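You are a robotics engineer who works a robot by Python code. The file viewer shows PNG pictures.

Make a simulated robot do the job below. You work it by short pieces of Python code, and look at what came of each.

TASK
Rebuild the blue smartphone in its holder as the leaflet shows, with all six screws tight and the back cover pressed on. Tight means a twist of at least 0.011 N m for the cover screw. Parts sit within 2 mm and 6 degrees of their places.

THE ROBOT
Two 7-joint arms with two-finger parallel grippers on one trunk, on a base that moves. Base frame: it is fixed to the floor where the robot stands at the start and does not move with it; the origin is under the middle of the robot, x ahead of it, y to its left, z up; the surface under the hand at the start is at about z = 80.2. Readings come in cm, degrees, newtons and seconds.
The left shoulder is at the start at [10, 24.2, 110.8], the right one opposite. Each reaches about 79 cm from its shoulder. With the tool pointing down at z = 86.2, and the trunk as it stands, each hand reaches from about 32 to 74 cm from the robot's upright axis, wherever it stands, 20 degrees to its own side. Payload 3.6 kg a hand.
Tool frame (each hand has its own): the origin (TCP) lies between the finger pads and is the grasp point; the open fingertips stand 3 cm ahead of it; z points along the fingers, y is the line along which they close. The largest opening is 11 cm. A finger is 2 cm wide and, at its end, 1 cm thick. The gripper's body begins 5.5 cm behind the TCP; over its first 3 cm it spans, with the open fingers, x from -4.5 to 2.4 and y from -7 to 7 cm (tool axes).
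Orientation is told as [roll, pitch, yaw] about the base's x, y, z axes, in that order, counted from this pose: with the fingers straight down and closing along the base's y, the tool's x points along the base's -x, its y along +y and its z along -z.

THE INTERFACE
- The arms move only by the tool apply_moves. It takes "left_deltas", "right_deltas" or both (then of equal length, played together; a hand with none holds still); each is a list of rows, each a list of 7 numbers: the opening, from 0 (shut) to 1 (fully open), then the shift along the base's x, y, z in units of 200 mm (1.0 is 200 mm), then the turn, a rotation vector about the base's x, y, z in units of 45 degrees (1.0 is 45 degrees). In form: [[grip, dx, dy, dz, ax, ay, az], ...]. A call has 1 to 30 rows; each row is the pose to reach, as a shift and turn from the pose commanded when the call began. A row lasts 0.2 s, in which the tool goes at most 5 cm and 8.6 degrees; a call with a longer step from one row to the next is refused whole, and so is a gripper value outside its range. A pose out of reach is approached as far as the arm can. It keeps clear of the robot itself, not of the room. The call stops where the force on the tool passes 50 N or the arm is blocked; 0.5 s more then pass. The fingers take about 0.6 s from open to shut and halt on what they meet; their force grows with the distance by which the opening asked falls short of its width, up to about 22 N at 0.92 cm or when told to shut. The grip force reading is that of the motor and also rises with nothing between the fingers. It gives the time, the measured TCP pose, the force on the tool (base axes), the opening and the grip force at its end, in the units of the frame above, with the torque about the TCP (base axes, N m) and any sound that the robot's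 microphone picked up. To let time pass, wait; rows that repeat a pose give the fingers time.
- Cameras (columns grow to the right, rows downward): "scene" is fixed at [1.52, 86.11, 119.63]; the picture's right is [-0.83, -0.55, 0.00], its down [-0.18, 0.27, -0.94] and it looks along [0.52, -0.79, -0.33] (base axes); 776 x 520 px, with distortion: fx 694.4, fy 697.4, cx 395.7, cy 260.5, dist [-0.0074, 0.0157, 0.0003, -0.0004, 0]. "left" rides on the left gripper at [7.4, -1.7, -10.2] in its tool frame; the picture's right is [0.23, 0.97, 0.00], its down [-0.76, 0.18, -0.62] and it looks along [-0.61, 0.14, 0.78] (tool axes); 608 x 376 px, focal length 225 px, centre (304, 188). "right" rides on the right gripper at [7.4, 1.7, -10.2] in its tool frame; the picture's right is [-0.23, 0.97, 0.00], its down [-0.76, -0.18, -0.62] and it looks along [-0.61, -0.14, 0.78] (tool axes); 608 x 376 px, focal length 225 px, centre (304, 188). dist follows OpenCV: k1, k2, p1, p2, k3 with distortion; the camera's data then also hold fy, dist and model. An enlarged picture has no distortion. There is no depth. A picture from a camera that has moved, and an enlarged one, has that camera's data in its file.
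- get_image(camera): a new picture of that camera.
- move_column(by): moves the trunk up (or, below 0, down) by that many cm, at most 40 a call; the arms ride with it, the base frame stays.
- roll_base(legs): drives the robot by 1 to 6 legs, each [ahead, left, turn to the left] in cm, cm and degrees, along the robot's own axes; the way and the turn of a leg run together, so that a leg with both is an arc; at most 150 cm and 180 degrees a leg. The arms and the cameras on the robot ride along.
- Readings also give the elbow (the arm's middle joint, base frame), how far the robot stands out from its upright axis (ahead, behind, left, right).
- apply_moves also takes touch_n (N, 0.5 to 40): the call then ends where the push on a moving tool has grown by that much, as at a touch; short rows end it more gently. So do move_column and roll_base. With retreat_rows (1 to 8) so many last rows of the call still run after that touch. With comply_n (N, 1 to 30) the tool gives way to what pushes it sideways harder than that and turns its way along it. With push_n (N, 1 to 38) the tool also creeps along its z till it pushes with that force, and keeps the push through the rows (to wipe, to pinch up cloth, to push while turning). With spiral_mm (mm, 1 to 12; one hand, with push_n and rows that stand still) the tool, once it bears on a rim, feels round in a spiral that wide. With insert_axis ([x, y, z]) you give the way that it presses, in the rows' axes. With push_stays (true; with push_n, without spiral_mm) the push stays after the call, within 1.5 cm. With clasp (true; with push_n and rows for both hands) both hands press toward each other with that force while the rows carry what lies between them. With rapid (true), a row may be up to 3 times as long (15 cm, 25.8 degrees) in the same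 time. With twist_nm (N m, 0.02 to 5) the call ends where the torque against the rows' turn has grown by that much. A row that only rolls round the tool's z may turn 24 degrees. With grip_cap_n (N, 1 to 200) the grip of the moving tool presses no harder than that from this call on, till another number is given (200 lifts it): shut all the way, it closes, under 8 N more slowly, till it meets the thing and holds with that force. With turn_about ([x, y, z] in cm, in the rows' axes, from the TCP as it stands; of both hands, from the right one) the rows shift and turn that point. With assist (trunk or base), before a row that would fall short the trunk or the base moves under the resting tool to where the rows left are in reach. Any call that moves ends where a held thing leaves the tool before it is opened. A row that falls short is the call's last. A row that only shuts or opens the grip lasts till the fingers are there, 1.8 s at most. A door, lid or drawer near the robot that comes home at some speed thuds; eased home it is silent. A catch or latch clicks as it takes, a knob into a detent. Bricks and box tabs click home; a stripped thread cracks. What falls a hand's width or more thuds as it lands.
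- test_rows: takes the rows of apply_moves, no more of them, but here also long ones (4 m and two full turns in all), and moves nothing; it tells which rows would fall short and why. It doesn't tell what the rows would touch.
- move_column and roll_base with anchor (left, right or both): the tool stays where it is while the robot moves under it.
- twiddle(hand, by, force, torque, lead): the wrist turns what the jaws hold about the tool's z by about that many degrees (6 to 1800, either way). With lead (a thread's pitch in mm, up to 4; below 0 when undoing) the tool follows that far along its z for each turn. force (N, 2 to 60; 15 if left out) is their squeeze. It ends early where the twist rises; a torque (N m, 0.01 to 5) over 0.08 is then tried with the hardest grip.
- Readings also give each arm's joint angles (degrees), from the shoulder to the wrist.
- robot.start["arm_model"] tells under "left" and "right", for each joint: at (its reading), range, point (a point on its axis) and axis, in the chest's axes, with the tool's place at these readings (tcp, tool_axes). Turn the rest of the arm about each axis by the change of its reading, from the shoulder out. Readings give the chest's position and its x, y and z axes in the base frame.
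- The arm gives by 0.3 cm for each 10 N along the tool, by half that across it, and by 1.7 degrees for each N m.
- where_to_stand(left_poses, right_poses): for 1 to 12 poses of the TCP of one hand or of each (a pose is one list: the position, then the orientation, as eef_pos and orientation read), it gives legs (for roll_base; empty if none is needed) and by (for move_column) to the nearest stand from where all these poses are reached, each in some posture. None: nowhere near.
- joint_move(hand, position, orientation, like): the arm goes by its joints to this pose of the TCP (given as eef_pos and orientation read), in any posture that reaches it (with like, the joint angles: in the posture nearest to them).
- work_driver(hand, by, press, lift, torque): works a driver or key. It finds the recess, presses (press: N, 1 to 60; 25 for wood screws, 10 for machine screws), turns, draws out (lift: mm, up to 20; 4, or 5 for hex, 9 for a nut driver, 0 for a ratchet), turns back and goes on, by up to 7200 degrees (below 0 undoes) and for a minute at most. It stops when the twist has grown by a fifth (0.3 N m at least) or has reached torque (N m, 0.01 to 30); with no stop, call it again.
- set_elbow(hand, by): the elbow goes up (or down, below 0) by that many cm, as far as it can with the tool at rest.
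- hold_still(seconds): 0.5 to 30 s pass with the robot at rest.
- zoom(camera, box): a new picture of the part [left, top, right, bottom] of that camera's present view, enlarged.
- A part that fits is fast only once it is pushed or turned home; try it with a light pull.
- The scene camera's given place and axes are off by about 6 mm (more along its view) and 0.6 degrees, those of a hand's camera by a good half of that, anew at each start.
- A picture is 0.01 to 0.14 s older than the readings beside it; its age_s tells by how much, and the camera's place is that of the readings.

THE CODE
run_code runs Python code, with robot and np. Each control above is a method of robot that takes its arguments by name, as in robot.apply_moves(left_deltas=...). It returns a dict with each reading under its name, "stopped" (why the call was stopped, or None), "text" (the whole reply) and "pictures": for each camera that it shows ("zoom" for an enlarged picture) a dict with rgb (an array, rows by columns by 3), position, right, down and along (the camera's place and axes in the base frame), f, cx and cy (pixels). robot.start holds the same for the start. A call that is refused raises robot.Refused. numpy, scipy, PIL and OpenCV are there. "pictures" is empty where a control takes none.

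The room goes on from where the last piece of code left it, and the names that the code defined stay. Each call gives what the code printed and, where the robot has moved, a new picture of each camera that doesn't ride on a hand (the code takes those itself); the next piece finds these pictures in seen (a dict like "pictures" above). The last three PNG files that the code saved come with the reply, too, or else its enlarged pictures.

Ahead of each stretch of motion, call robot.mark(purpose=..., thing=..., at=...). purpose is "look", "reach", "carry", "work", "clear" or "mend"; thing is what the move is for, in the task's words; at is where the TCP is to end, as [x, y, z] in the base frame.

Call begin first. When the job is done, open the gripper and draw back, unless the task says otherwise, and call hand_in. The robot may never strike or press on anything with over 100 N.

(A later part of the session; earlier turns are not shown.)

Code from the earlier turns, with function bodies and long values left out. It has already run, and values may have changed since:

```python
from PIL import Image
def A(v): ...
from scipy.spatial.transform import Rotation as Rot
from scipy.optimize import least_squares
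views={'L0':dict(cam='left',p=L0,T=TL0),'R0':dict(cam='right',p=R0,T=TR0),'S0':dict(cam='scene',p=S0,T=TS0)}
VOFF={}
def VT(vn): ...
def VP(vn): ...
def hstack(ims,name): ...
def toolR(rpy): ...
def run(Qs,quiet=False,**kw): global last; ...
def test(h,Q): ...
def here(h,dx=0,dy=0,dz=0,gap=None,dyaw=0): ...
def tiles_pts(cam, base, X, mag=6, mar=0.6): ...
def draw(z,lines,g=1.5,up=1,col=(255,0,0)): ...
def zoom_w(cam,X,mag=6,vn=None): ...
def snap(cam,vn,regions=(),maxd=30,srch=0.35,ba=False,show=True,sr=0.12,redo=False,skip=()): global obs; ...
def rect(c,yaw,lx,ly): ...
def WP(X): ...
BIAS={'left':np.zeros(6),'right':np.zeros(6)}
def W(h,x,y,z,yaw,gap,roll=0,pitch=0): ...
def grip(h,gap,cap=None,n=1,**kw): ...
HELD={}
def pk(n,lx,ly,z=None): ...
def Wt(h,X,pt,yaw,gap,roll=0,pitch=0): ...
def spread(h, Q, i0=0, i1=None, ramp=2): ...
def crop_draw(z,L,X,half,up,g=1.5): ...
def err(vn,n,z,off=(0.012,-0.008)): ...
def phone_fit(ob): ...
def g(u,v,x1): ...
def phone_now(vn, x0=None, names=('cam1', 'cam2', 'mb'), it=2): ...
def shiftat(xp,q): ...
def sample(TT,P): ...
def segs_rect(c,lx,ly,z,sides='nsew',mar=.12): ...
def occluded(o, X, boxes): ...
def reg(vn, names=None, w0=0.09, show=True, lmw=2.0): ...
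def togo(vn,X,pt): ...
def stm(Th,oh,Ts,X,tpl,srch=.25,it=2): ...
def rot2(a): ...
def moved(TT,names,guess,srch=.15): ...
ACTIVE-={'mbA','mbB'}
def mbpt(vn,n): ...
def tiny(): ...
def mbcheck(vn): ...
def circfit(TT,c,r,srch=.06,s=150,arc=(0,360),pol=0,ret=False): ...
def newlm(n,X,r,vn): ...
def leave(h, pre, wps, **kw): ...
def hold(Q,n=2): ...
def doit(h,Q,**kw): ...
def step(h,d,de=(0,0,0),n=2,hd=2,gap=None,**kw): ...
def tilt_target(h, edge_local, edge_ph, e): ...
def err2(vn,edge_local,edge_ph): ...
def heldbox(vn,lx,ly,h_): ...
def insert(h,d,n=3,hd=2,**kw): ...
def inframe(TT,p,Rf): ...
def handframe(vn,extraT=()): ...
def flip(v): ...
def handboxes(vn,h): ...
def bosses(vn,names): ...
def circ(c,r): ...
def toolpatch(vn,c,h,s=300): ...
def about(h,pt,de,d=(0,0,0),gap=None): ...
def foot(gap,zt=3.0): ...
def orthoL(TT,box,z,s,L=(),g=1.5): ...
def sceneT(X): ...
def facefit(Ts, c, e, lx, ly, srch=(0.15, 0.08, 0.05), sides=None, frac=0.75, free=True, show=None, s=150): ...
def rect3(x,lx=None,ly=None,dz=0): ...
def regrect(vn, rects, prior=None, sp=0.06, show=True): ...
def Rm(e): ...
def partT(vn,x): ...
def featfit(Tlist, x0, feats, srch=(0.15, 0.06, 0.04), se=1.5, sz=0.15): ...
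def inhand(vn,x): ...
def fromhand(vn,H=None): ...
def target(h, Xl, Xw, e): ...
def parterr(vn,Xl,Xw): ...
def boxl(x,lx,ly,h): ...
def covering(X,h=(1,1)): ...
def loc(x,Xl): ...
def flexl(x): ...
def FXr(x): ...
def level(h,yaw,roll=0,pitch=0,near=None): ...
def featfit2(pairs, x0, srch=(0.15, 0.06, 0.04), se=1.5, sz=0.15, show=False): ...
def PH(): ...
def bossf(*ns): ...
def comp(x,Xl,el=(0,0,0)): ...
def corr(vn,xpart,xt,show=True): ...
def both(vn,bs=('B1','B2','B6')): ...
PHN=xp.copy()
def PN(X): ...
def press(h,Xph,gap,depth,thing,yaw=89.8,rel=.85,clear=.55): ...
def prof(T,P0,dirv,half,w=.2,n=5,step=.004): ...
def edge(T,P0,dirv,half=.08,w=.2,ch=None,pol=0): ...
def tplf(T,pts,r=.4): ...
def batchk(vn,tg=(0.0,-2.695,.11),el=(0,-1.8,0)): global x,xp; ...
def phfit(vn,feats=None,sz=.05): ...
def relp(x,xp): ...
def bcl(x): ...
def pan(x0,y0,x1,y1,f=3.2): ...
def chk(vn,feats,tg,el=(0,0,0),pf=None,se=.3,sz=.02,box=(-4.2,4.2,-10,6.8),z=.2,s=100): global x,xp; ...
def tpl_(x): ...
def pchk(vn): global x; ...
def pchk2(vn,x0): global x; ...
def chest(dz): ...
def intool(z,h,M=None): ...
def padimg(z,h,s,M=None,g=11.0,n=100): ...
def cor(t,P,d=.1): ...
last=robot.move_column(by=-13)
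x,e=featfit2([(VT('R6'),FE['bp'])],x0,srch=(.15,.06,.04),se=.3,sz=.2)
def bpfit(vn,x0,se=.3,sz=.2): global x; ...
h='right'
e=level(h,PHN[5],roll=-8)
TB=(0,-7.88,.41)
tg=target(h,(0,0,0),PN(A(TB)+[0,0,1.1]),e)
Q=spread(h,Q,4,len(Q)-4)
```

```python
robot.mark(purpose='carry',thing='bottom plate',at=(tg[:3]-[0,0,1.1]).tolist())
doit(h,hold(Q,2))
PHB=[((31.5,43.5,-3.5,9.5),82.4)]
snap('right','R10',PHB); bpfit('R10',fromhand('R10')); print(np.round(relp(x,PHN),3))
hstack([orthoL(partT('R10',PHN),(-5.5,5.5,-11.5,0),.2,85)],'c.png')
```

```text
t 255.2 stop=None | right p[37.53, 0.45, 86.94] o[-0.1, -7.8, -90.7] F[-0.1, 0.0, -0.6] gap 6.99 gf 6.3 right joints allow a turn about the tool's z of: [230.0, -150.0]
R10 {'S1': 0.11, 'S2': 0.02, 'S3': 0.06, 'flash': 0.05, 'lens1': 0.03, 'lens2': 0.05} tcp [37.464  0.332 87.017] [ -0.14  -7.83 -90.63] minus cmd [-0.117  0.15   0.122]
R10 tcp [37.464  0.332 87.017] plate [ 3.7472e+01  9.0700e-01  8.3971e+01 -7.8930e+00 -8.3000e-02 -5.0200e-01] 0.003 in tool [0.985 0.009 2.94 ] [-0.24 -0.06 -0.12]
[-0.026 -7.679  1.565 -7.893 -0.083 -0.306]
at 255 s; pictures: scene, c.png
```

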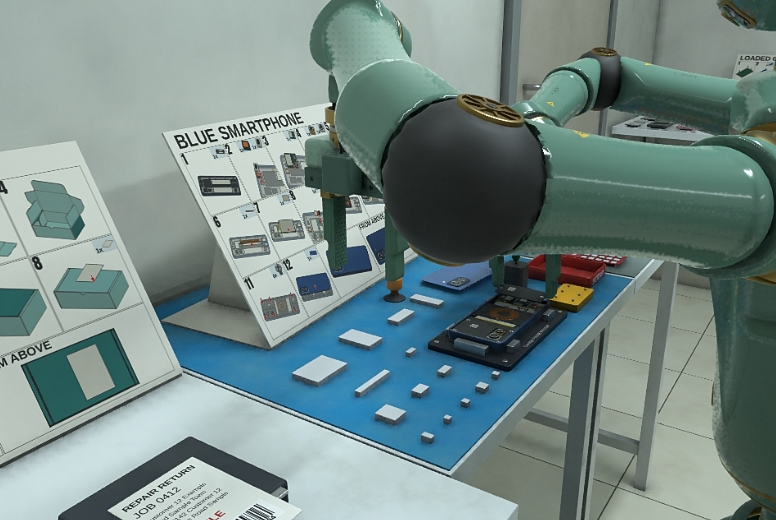

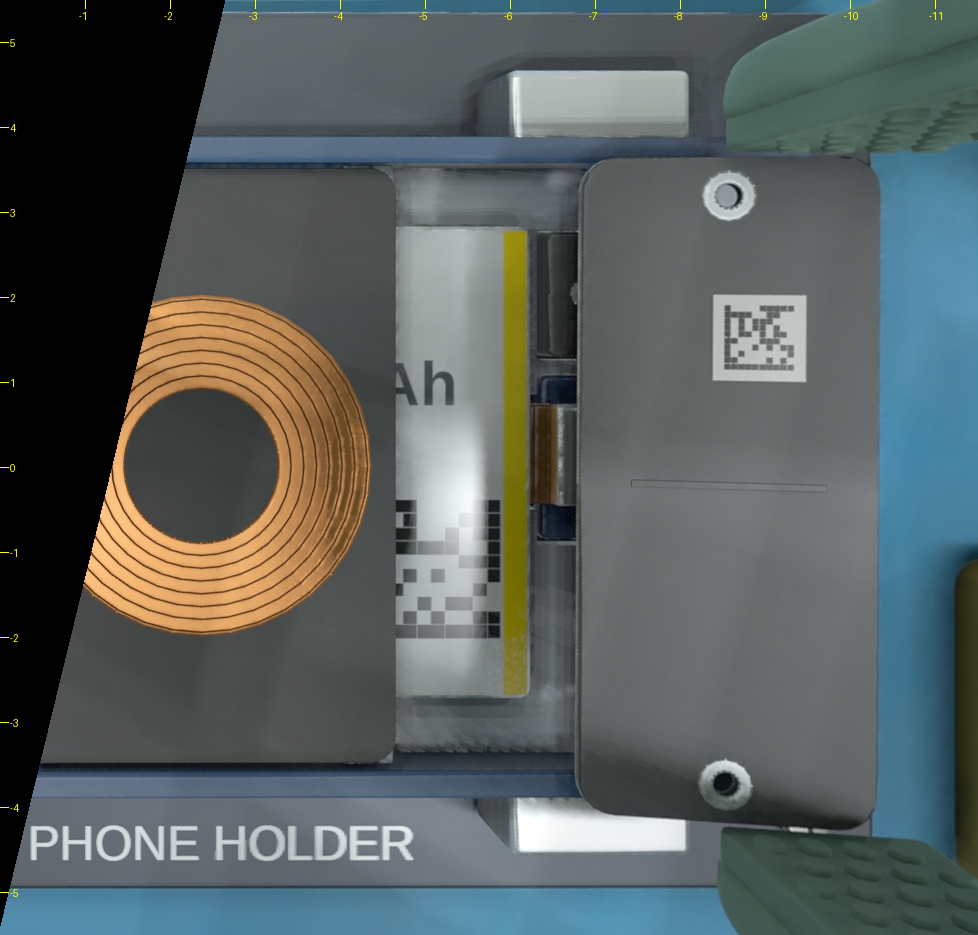

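```python
def phoff(vn,ys=(-3,-4,-5,-6)):
    T=partT(vn,PHN); c,r,_,_=circfit(T,(0,-2.35,.175),.91,pol=1); E=A([[s*3.85+s*edge(T,(s*3.85,y,.3),(s,0,0),w=.1) for s in (1,-1)] for y in ys])
    print('coil',np.round(c,3),round(r,3),'rim mid',np.round(E.mean(1),3),'half',np.round((E[:,0]-E[:,1])/2,3),'coil edge',round(-4.65-edge(T,(1.5,-4.65,.157),(0,-1,0),w=.12),3),'bat',round(-6.2-edge(T,(1.8,-6.2,.04),(0,-1,0),w=.1),3))
phoff('R10'); phoff('L119',(-3,-4,-5))
for v in ('L104','L106','L108','L110','L112','L113'):
    try: phoff(v)
    except Exception as ex: print(v,ex)
tiny()
```

```text
coil [ 0.017 -2.374  0.175] 0.921 rim mid [0.016 0.016 0.017 0.016] half [3.86  3.859 3.859 3.856] coil edge -4.67 bat -6.263
coil [-2.000e-03 -2.355e+00  1.750e-01] 0.914 rim mid [0.011 0.011 0.013] half [3.84  3.838 3.837] coil edge -4.646 bat -6.258
coil [ 0.015 -2.353  0.175] 0.915 rim mid [-0.001 -0.002 -0.002 -0.009] half [3.846 3.847 3.849 3.836] coil edge -4.647 bat -6.276
L106 operands could not be broadcast together with shapes (0,) (2,) 
L108 operands could not be broadcast together with shapes (0,) (2,) 
coil [ 0.008 -2.337  0.175] 0.904 rim mid [ 0.023  0.021 -0.01   0.027] half [3.859 3.86  3.83  3.867] coil edge -4.682 bat -6.155
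coil [ 1.000e-03 -2.324e+00  1.750e-01] 0.938 rim mid [ 0.018  0.017  0.014 -0.036] half [3.859 3.859 3.858 3.807] coil edge -4.718 bat -6.129
coil [ 0.008 -2.41   0.175] 0.891 rim mid [ 0.01  -0.012 -0.014  0.01 ] half [3.854 3.832 3.833 3.856] coil edge -4.722 bat -6.275
at 255 s; pictures: n.png
```

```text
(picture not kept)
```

```python
step('right',(.04,-.15,-.78),de=(0,0,.25),n=3,hd=3)
snap('right','R11',PHB); bpfit('R11',fromhand('R11')); print(np.round(relp(x,PHN),3)); phoff('R11')
hstack([orthoL(partT('R11',PHN),(-5.,5.,-11.5,-3),.3,90)],'c.png')
```

```text
t 256.5 stop=None | right p[37.53, -0.04, 86.13] o[-0.2, -7.8, -90.7] F[-0.6, 0.0, 0.3] gap 6.99 gf 6.5 right joints allow a turn about the tool's z of: [220.0, -150.0]
R11 {'S1': 0.08, 'S2': 0.06, 'flash': 0.03, 'lens1': 0.02, 'lens2': 0.04} tcp [ 3.7386e+01 -1.2000e-02  8.6157e+01] [-6.000e-02 -7.860e+00 -9.059e+01] minus cmd [-0.235 -0.044  0.042]
R11 tcp [ 3.7386e+01 -1.2000e-02  8.6157e+01] plate [ 3.7399e+01  5.7300e-01  8.3123e+01 -7.9180e+00 -7.7000e-02 -5.4900e-01] 0.0029 in tool [0.995 0.009 2.925] [-0.14 -0.06 -0.03]
[-0.098 -8.013  0.717 -7.918 -0.077 -0.353]
coil [-0.009 -2.375  0.175] 0.92 rim mid [-0.008 -0.005 -0.004 -0.003] half [3.853 3.853 3.852 3.851] coil edge -4.667 bat -6.265
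at 257 s; pictures: scene, c.png
```

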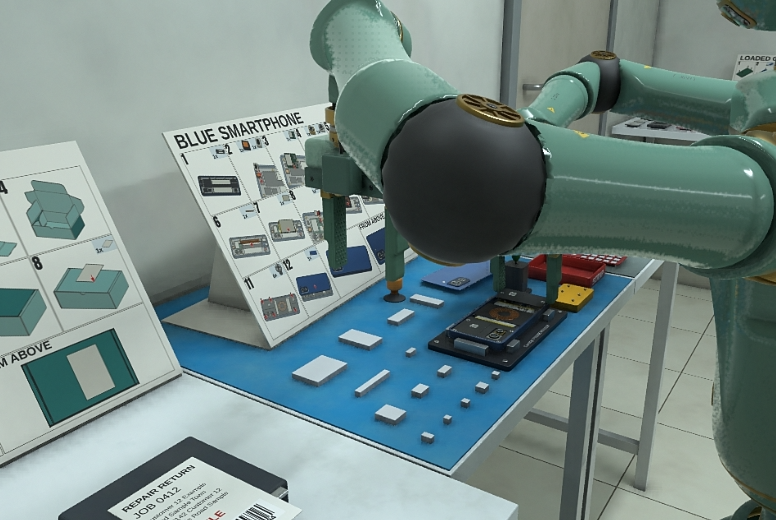

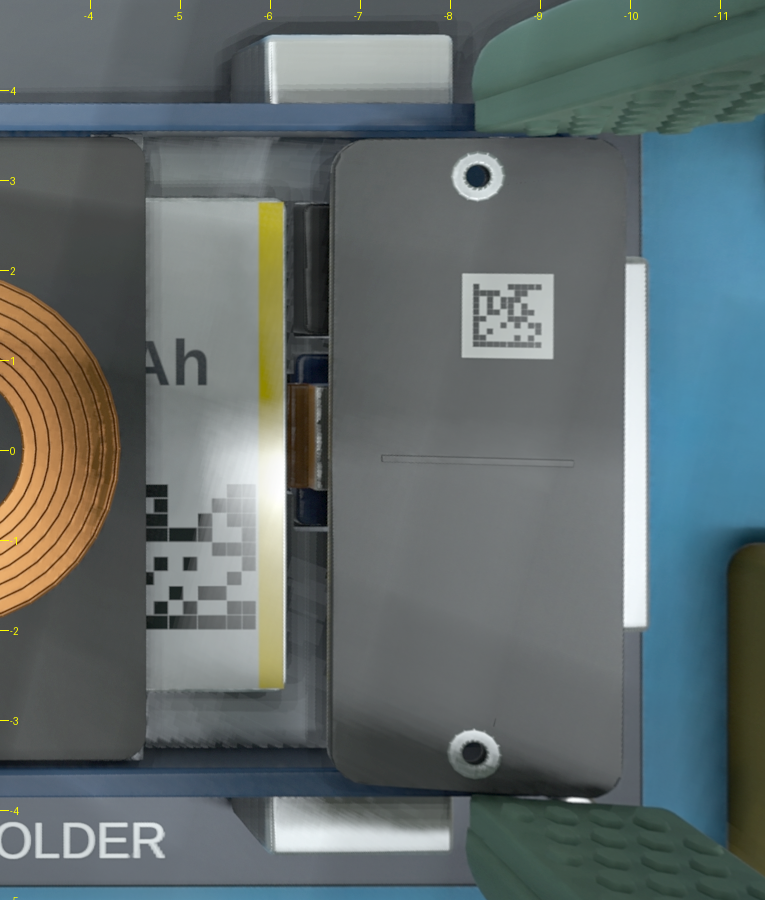

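```python
a=here('right'); d=A([.06,.06,-.36,0,0,.2,0])
run({'right':A([a+d*[1,1,.1,1,1,1,1],a+d*[1,1,.4,1,1,1,1],a+d*[1,1,.7,1,1,1,1],a+d,a+d,a+d,a+d])}); print(last['right_mean force'],last['right_ft_torque'])
snap('right','R12',PHB); bpfit('R12',fromhand('R12'),se=1); print(np.round(relp(x,PHN),3)); phoff('R12')
hstack([orthoL(partT('R12',PHN),(-5.,5.,-11.5,-3),.3,90)],'c.png')
```

```text
t 258.0 stop=None | right p[37.52, 0.3, 85.84] o[0.0, -7.8, -90.1] F[0.4, 0.2, 2.5] gap 6.99 gf 6.5 right joints allow a turn about the tool's z of: [220.0, -150.0]
[0.31, 0.17, 3.03] [-0.02, -0.02, -0.02]
R12 {'S1': 0.07, 'flash': 0.05, 'lens1': 0.03, 'lens2': 0.03} tcp [37.451  0.207 85.877] [-2.000e-02 -7.800e+00 -9.014e+01] minus cmd [-0.23   0.115  0.121]
R12 tcp [37.451  0.207 85.877] plate [37.46   0.773 82.829 -7.719  0.147 -0.087] 0.0045 in tool [0.974 0.01  2.942] [ 0.12  0.08 -0.07]
[-0.037 -7.813  0.423 -7.719  0.147  0.108]
coil [ 0.005 -2.372  0.175] 0.921 rim mid [0.005 0.006 0.007 0.009] half [3.853 3.852 3.852 3.851] coil edge -4.664 bat -6.279
at 258 s; pictures: scene, c.png
```

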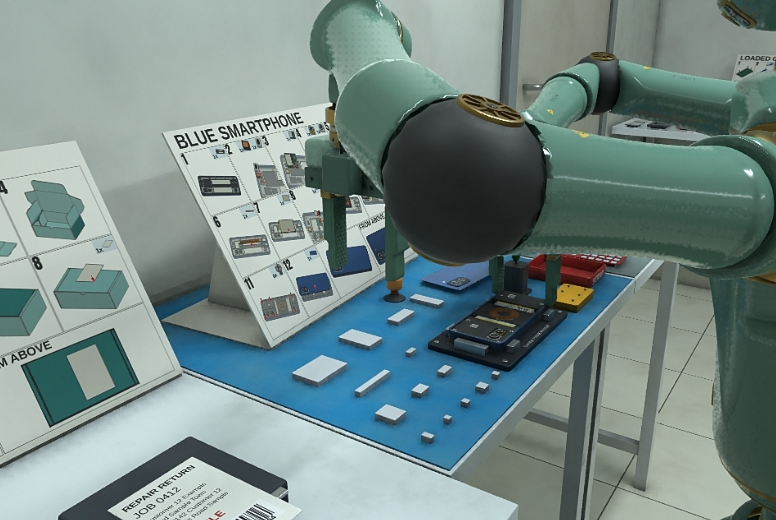

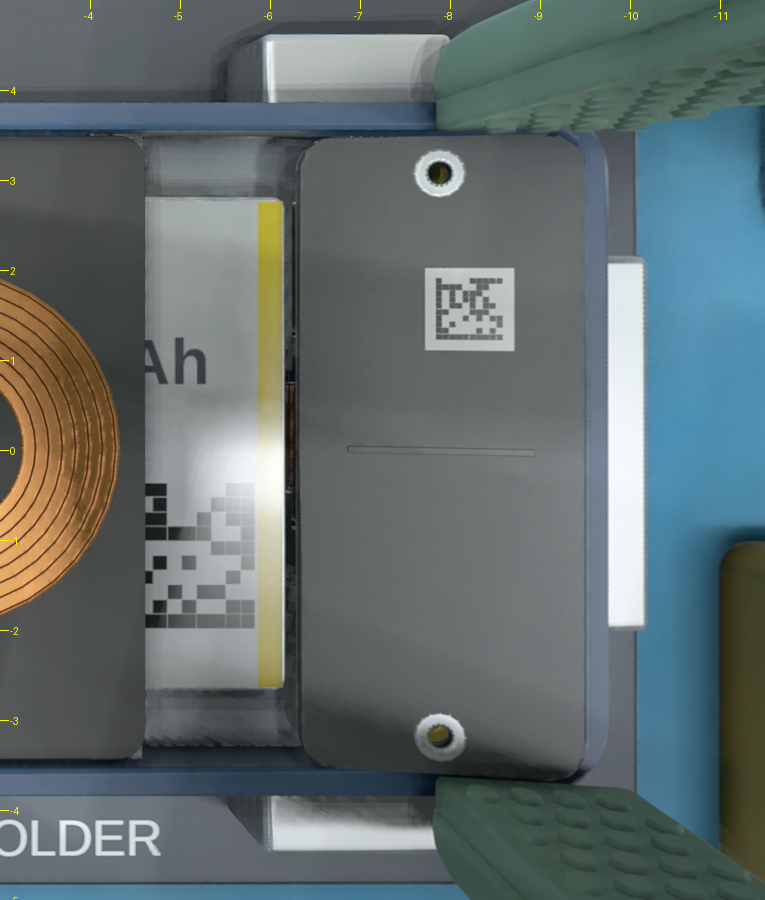

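```python
step('right',(.03,-.11,.03),n=2,hd=2); print(last['right_mean force'])
snap('right','R13',PHB); bpfit('R13',fromhand('R13'),se=1); print(np.round(relp(x,PHN),3)); phoff('R13')
hstack([orthoL(partT('R13',PHN),(-5.,5.,-11.5,-3),.3,60)],'c.png')
```

```text
t 258.9 stop=None | right p[37.54, 0.16, 85.73] o[0.0, -7.7, -90.1] F[0.2, 0.8, 4.6] gap 6.99 gf 6.7 right joints allow a turn about the tool's z of: [220.0, -150.0]
[0.09, 0.17, 4.31]
R13 {'flash': 0.17, 'lens1': 0.06, 'lens2': 0.17} tcp [ 3.7594e+01 -3.9000e-02  8.5754e+01] [-4.000e-02 -7.700e+00 -9.009e+01] minus cmd [-0.117 -0.021 -0.032]
R13 tcp [ 3.7594e+01 -3.9000e-02  8.5754e+01] plate [ 37.604   0.552  82.743 -14.451  -0.18    0.087] 0.0049 in tool [0.989 0.011 2.905] [-0.25 -6.75 -0.14]
[  0.107  -8.034   0.337 -14.451  -0.18    0.283]
coil [-0.013 -2.386  0.175] 0.888 rim mid [0.003 0.005 0.055 0.062] half [3.927 3.925 3.875 3.868] coil edge -4.728 bat -6.186
at 259 s; pictures: scene, c.png
```

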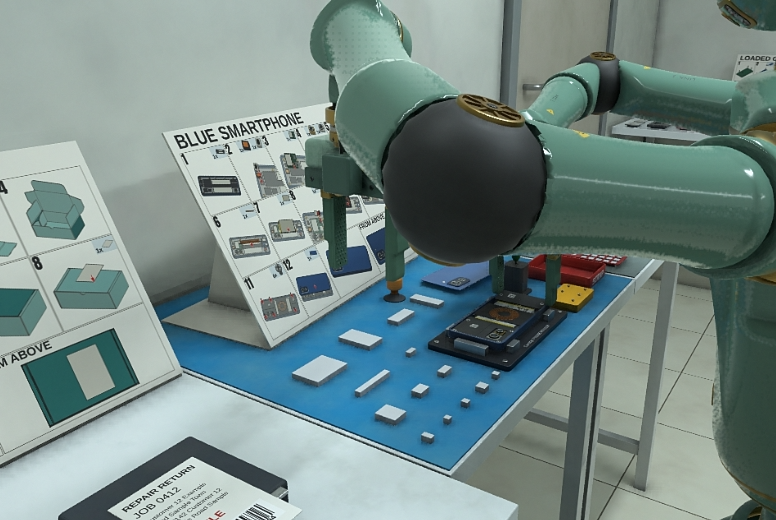

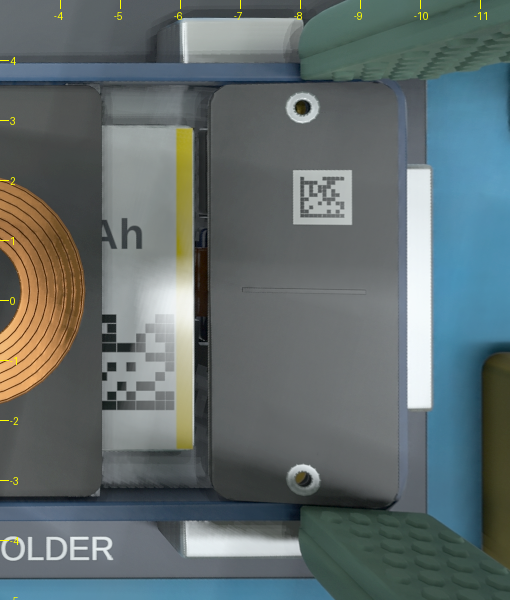

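```python
VOFF['R13']=VOFF['R12'].copy()
phoff('R13'); bpfit('R13',fromhand('R13'),se=.3); print(np.round(relp(x,PHN),3)); bpfit('R13',fromhand('R13'),se=3); print(np.round(relp(x,PHN),3))
hstack([orthoL(partT(v,fromhand(v)),(-4.2,4.2,-2.5,2.5),0,120,L=[rect((0,0,0),0,7.01,2.92)]) for v in ('R12','R13')],'c.png')
zs=zoom_w('scene',PN((0,-8,.3))); draw(zs,[],up=1.6).save('a.png')
```

```text
coil [ 0.06  -2.305  0.175] 0.919 rim mid [0.06  0.062 0.064 0.066] half [3.844 3.843 3.843 3.841] coil edge -4.59 bat -6.209
R13 tcp [37.543  0.146 85.837] plate [ 3.7551e+01  7.4400e-01  8.2811e+01 -8.2000e+00  4.1000e-02 -8.0000e-02] 0.0029 in tool [0.996 0.01  2.92 ] [-0.03 -0.53  0.  ]
[ 0.053 -7.842  0.405 -8.2    0.041  0.116]
R13 tcp [37.543  0.146 85.837] plate [ 3.7552e+01  7.3400e-01  8.2822e+01 -1.5315e+01  2.8000e-02  5.0000e-03] 0.0064 in tool [0.984 0.012 2.91 ] [-0.06 -7.65 -0.08]
[  0.054  -7.852   0.416 -15.315   0.028   0.201]
at 259 s; pictures: c.png, a.png
```

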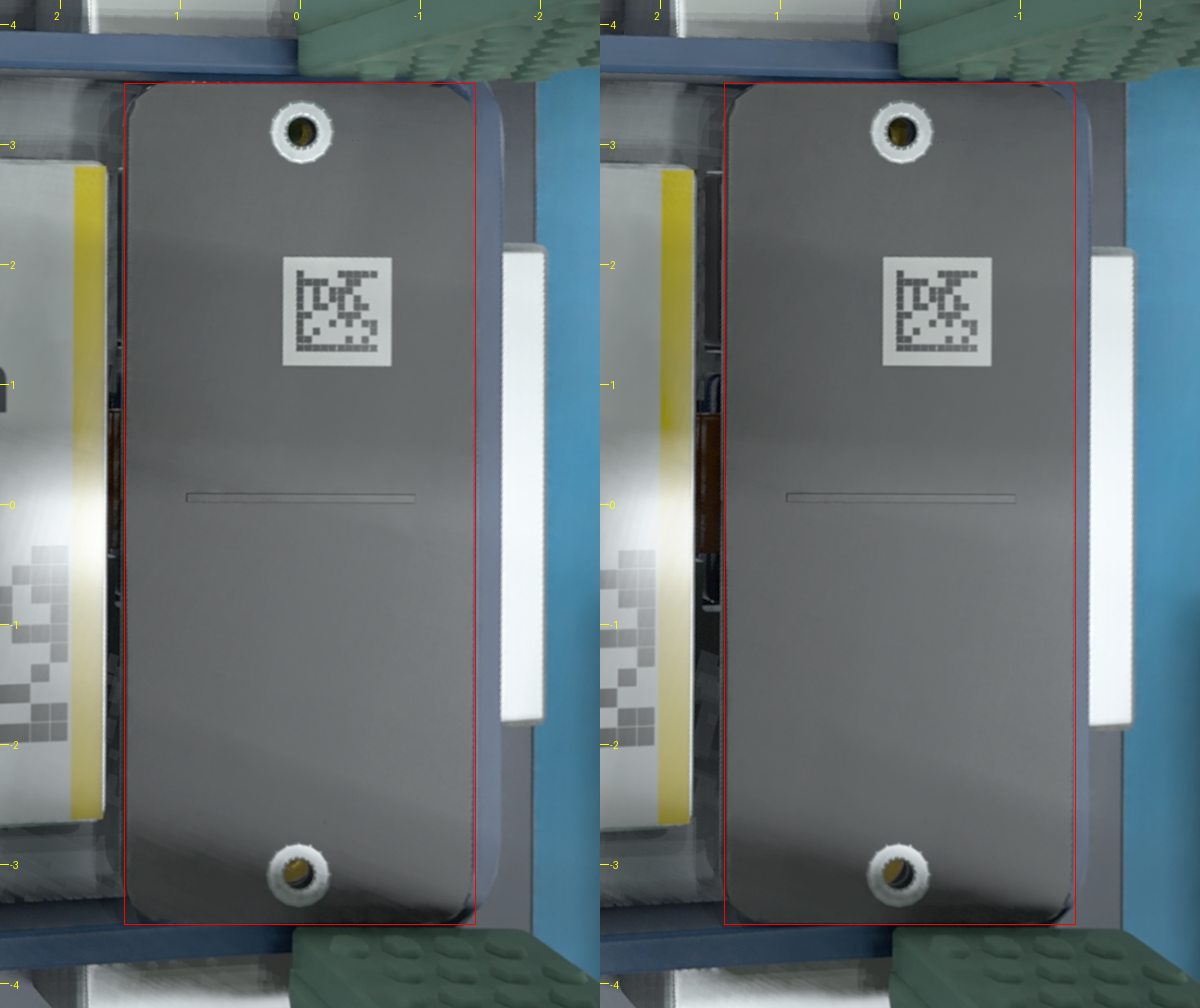

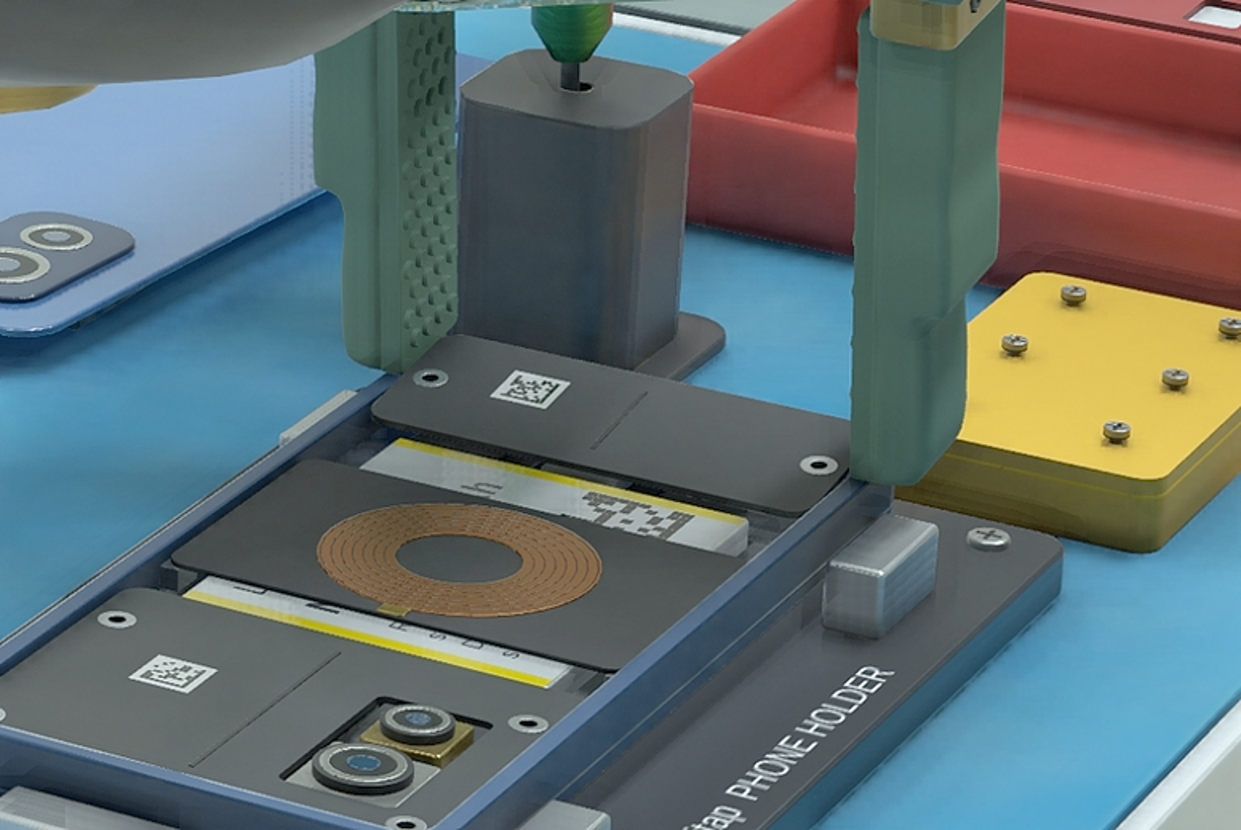

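```python
h='right'
run({h:A([here(h,0,0,.03,gap=7.6),here(h,0,0,.08,gap=8.3),here(h,0,0,.2,gap=8.3)])}); print(last.get('heard'))
snap('right','R14',PHB); phoff('R14'); bpfit('R14',comp(PHN,(0,-7.92,.1)),se=1,sz=.2); print(np.round(relp(x,PHN),3))
hstack([orthoL(partT('R14',PHN),(-5.,5.,-11.5,-3),.1,90)],'c.png')
```

```text
t 260.4 stop=None | right p[37.59, 0.11, 85.86] o[-0.1, -7.7, -90.1] F[-0.1, -0.5, 0.4] gap 8.3 gf 0.1 right joints allow a turn about the tool's z of: [220.0, -150.0]
None
R14 {'S1': 0.06, 'S2': 0.04, 'flash': 0.03, 'lens1': 0.03, 'lens2': 0.02} tcp [3.7420e+01 2.4000e-02 8.5933e+01] [-4.000e-02 -7.780e+00 -9.004e+01] minus cmd [-0.291  0.042 -0.052]
coil [-0.018 -2.381  0.175] 0.921 rim mid [-0.017 -0.014 -0.012 -0.008] half [3.853 3.854 3.854 3.853] coil edge -4.674 bat -6.266
R14 tcp [3.7420e+01 2.4000e-02 8.5933e+01] plate [ 3.7508e+01  6.3200e-01  8.2557e+01  1.9500e-01 -1.0800e-01  6.6000e-02] 0.0032 in tool [1.06  0.09  3.263] [-0.15  7.97 -0.1 ]
[ 0.011 -7.954  0.151  0.195 -0.108  0.262]
at 260 s; pictures: scene, c.png
```

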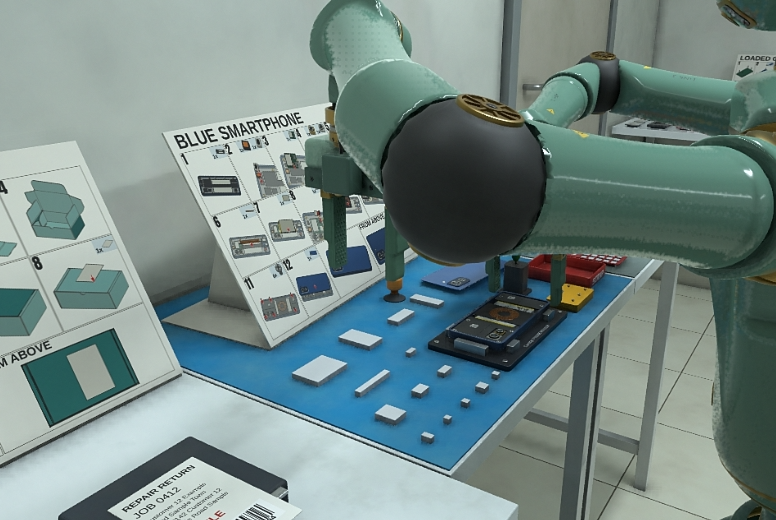

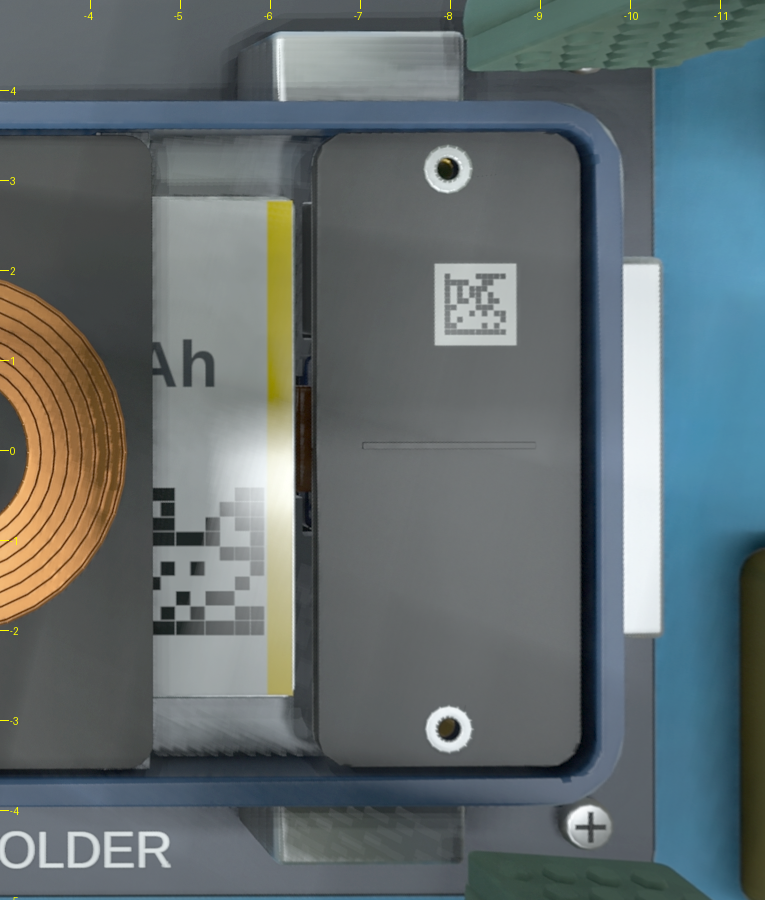

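```python
BIAS[h]=A([.22,-.05,-.05,.05,0,.1])
robot.mark(purpose='work',thing='bottom plate',at=PN((0,-7.9,3.1)).tolist())
top=W(h,*PN((0,-7.88,.12+3.0+.55)),-90.2,2.4)
u=here(h,0,0,.9); m=top.copy(); m[2]=u[2]; mid=(u+m)/2; mid[2]+=.1; mid[6]=4
Q=[here(h,0,0,.45),u,mid,m]+[top+[0,0,-z,0,0,0,0] for z in (.0,.3,.55,.7,.85,.92,.92,.92)]
doit(h,A(Q),grip_cap_n=200); print(last.get(h+'_mean force'),last[h+'_ft_torque'],'HEARD',last.get('heard'))
snap('right','R15',PHB); phoff('R15')
hstack([orthoL(partT('R15',PHN),(-5.,5.,-11.5,-3),.1,90)],'c.png')
```

```text
t 262.9 stop=None | right p[37.67, 0.68, 85.41] o[-0.2, -0.1, -90.0] F[-0.9, -2.7, 11.7] gap 2.42 gf 0.0 right joints allow a turn about the tool's z of: [220.0, -150.0] heard: snap
[-1.13, -1.65, 12.04] [-0.06, 0.01, 0.02] HEARD snap
R15 {'S1': 0.05, 'flash': 0.03, 'lens1': 0.02, 'lens2': 0.02} tcp [37.524  0.64  85.598] [-8.000e-02 -6.000e-02 -9.016e+01] minus cmd [-0.193 -0.016  0.492]
coil [-1.000e-03 -2.365e+00  1.750e-01] 0.918 rim mid [-0.     0.002  0.004  0.005] half [3.85  3.85  3.85  3.846] coil edge -4.656 bat -6.242
at 263 s; pictures: scene, c.png
```

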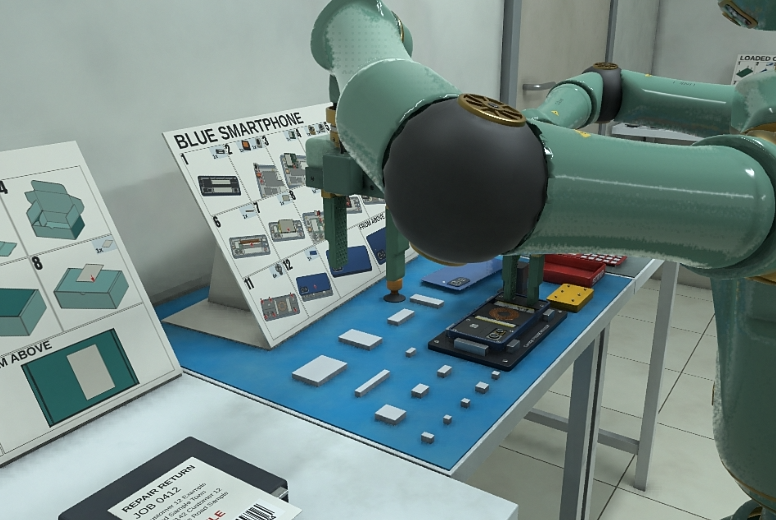

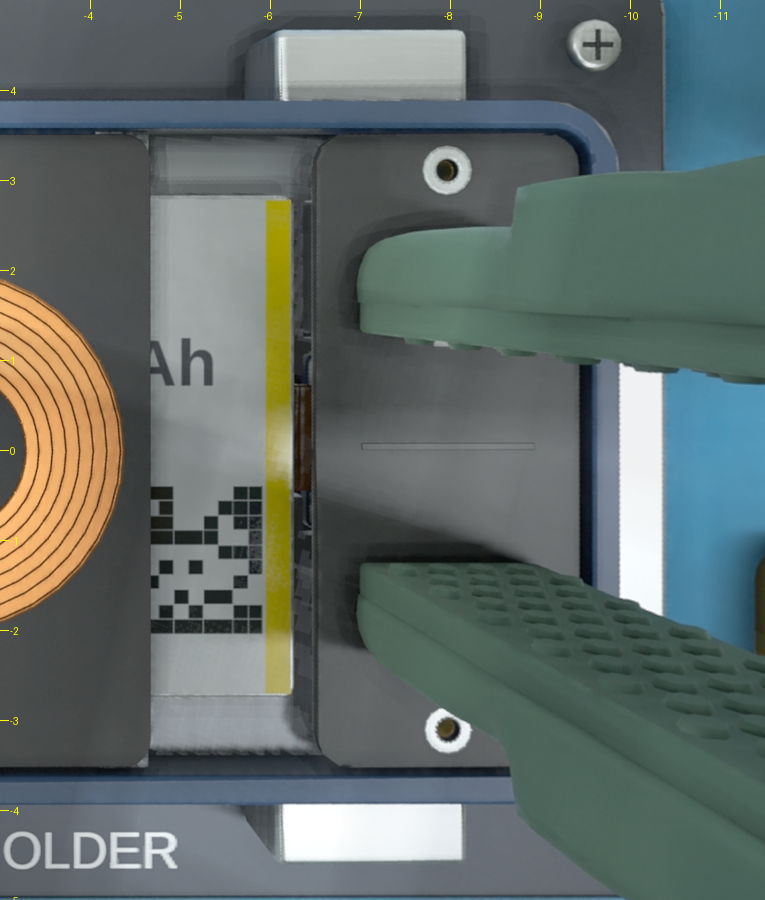

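```python
b=VP('R15'); views['R15']['T']+=tiles_pts('right',b,[A([42,-7.4,z]) for z in (85,87,89,91,93)]+[A([x_,y_,81.7]) for x_ in (34.72,32.1) for y_ in (-5.82,-8.42,-11.02)])
z=robot.get_image(camera='right')['pictures']['right']; Image.fromarray(z['rgb']).resize((1216,752),Image.BICUBIC).save('b.png')
def side(TT,c,u_half=1.5,z0=94.5,z1=83.5,s=70,ax=(0,0)):
    p=TT[0]['position']; d=A(c)-p; d[2]=0; d/=np.linalg.norm(d); u=np.cross(d,[0,0,1])
    zz=np.linspace(z0,z1,int((z0-z1)*s)); G=A([c[0],c[1],0])+np.linspace(-u_half,u_half,int(2*u_half*s))[None,:,None]*u+zz[:,None,None]*A([0,0,1])+(zz-c[2])[:,None,None]*A([ax[0],ax[1],0])
    V,ok=sample(TT,G); im=(255*(V/255)**(1/1.6)).astype(np.uint8); im[::6,im.shape[1]//2]=[255,0,0]; return im
vs=('L0','L1','R0','R1','R4','R15','S0')
hstack([side(VT(v),(42,-7.4,89)) for v in vs],'a.png')
```

```text
at 263 s; pictures: b.png, a.png
```

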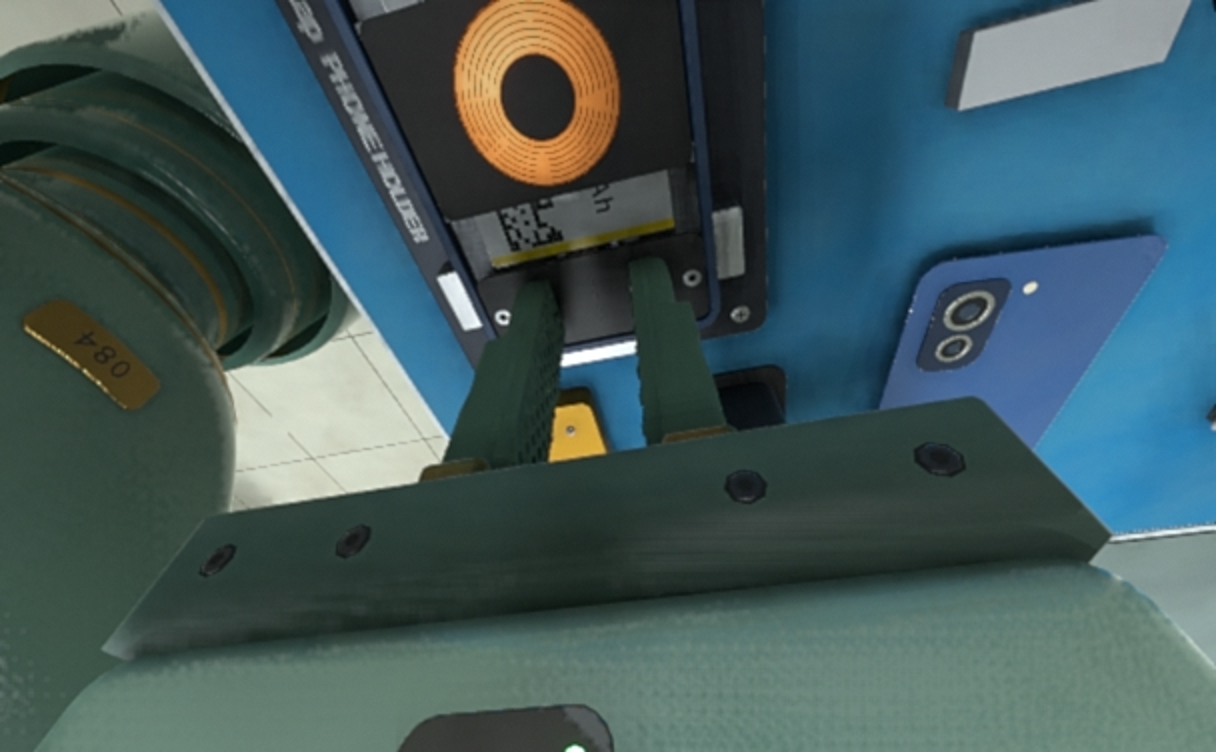

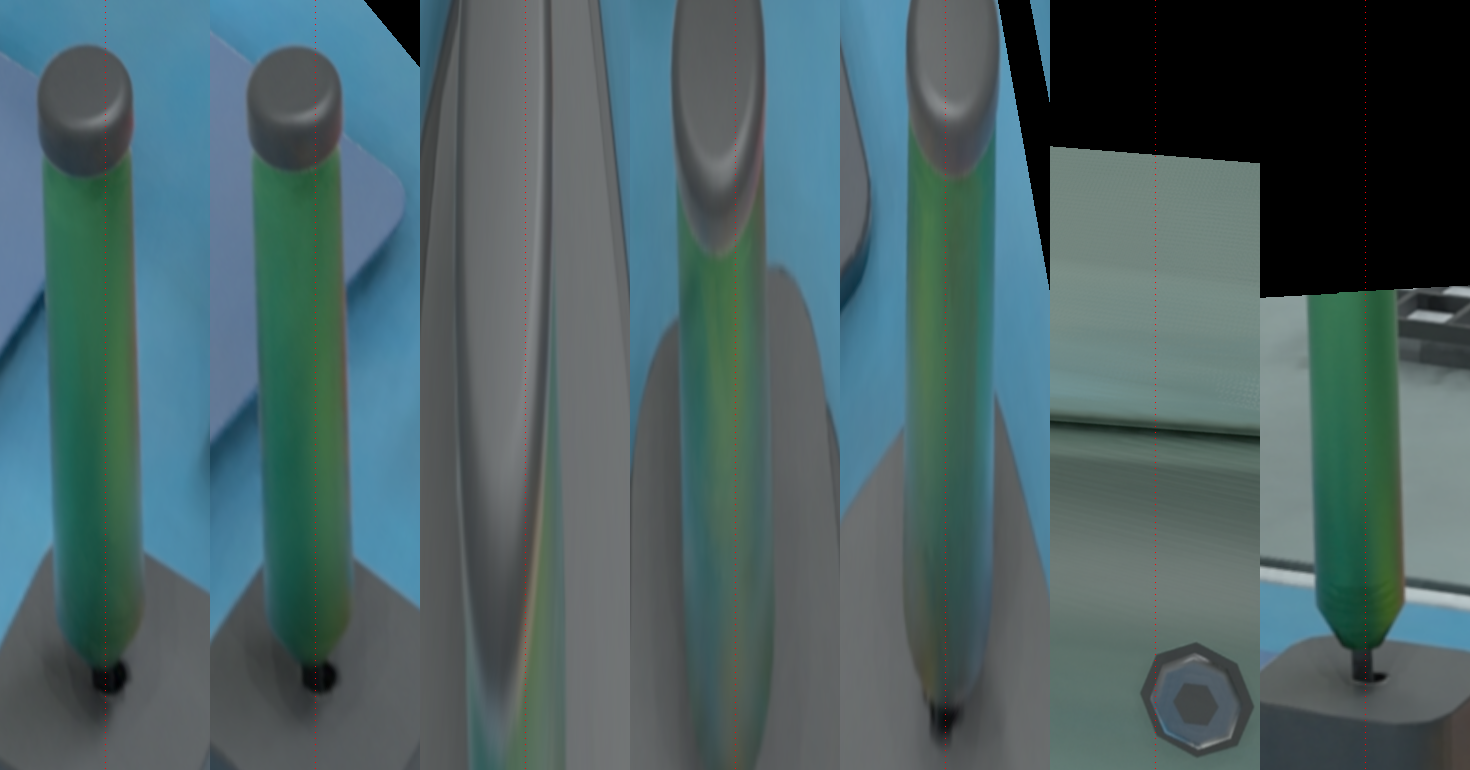

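```python
def cyl_obs(TT,P0,ax,r,ss,w=.2,half=.15):
    # silhouette of a cylinder about the line P0+s*ax; returns planes (origin, normal) through the axis, and radii
    ax=A(ax)/np.linalg.norm(ax); o=TT[0]['position']; out=[]
    for s in ss:
        c=A(P0)+s*ax; u=np.cross(c-o,ax); u/=np.linalg.norm(u); tt=np.arange(-w,w+1e-6,.004); E=[]
        for sg in (-1,1):
            G=c+np.linspace(-half,half,9)[:,None,None]*ax+(sg*r+tt)[None,:,None]*u; V,ok=sample(TT,G)
            if not ok.all(): break
            V=np.sqrt(V.mean(0)+5); g=np.linalg.norm(np.gradient(V,axis=0),axis=1); j=g.argmax(); lo,hi=max(j-7,0),min(j+8,len(tt)); ww=np.maximum(g[lo:hi]-.6*g[j],1e-9); E.append(sg*r+(ww*tt[lo:hi]).sum()/ww.sum())
        if len(E)==2: out.append((c+u*(E[0]+E[1])/2,u,(E[1]-E[0])/2,s))
    return out
def axfit(ob,P0,ax,sp=1.,sa=.1):
    P0=A(P0); ax=A(ax)/np.linalg.norm(ax); e1=np.cross(ax,[0,1,0]); e1/=np.linalg.norm(e1); e2=np.cross(ax,e1)
    def res(y):
        return np.r_[[((P0+y[0]*e1+y[1]*e2+((c-P0)@ax)*(ax+y[2]*e1+y[3]*e2)-c)@u)/.01 for c,u,r,s in ob],y[:2]/sp,y[2:]/sa]
    so=least_squares(res,np.zeros(4),loss='cauchy'); y=so.x; a=ax+y[2]*e1+y[3]*e2
    return P0+y[0]*e1+y[1]*e2,a/np.linalg.norm(a),so.fun[:-4]
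P0=A([42.1,-7.45,89]); ax=A([.03,0,1])
for w in (.25,.1):
    ob=[];nm=[]
    for v in ('L0','L1','R1','R4'):
        o=cyl_obs(VT(v),P0,ax,.625,np.arange(-2.2,3.0 if v[0]=='L' else 2.2,.5),w=w); ob+=o; nm+=[v]*len(o)
    P0,ax,r=axfit(ob,P0,ax); print(P0,ax,np.degrees(np.arccos(ax[2])))
for v in ('L0','L1','R1','R4'): print(v,np.round([r[i] for i in range(len(nm)) if nm[i]==v],1),np.round(np.median([ob[i][2] for i in range(len(nm)) if nm[i]==v]),3))
o=cyl_obs(VT('S0'),P0,ax,.625,np.arange(-2.2,1,.5),w=.15); print([round((c-(P0+s*ax))@u,3) for c,u,r,s in o],[round(r,3) for c,u,r,s in o])
DRP,DRA=P0,ax
for v in ('L0','L1','R4'): print(v,circfit(VT(v),(42,-7.45,84.8),.27,srch=.1,arc=(0,360)))
hstack([side(VT(v),DRP,ax=DRA[:2]) for v in ('L0','L1','R1','R4','S0')],'a.png')
```

```text
[42.13905955 -7.29977932 88.99882821] [0.02382703 0.0207449  0.99950084] 1.8104111203265625
[42.13534089 -7.29557881 88.99882968] [0.02338092 0.020413   0.9995182 ] 1.7786328528443607
L0 [-1.4 -0.4 -0.6 -0.6 -0.5 -0.5 -1.   0.8 -0.5 -0.5 -0.5] 0.638
L1 [ 0.3  0.1  0.1 -0.9  1.6  0.4  0.5 -1.5  0.3  0.1  0.2] 0.632
R1 [3.4 3.1 2.8 2.8 6.  5.4 3.9 2.7 2.9] 0.641
R4 [-0.3 -0.8 -0.3 -1.6  0.3  0.1 -0.4 -0.5 -0.8] 0.641
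[np.float64(0.009), np.float64(0.01), np.float64(0.009), np.float64(0.01), np.float64(0.011), np.float64(-0.002), np.float64(0.024)] [np.float64(0.633), np.float64(0.634), np.float64(0.633), np.float64(0.632), np.float64(0.633), np.float64(0.619), np.float64(0.646)]
L0 (array([41.97088771, -7.46704191, 84.8       ]), np.float64(0.24317081283854677), 0.006264394032152426, 46)
L1 (array([41.97852769, -7.46636996, 84.8       ]), np.float64(0.24178468274068535), 0.007286499248022216, 46)
R4 (array([41.97402633, -7.42516228, 84.8       ]), np.float64(0.24421265068977255), 0.005194641762944652, 46)
at 263 s; pictures: a.png
```

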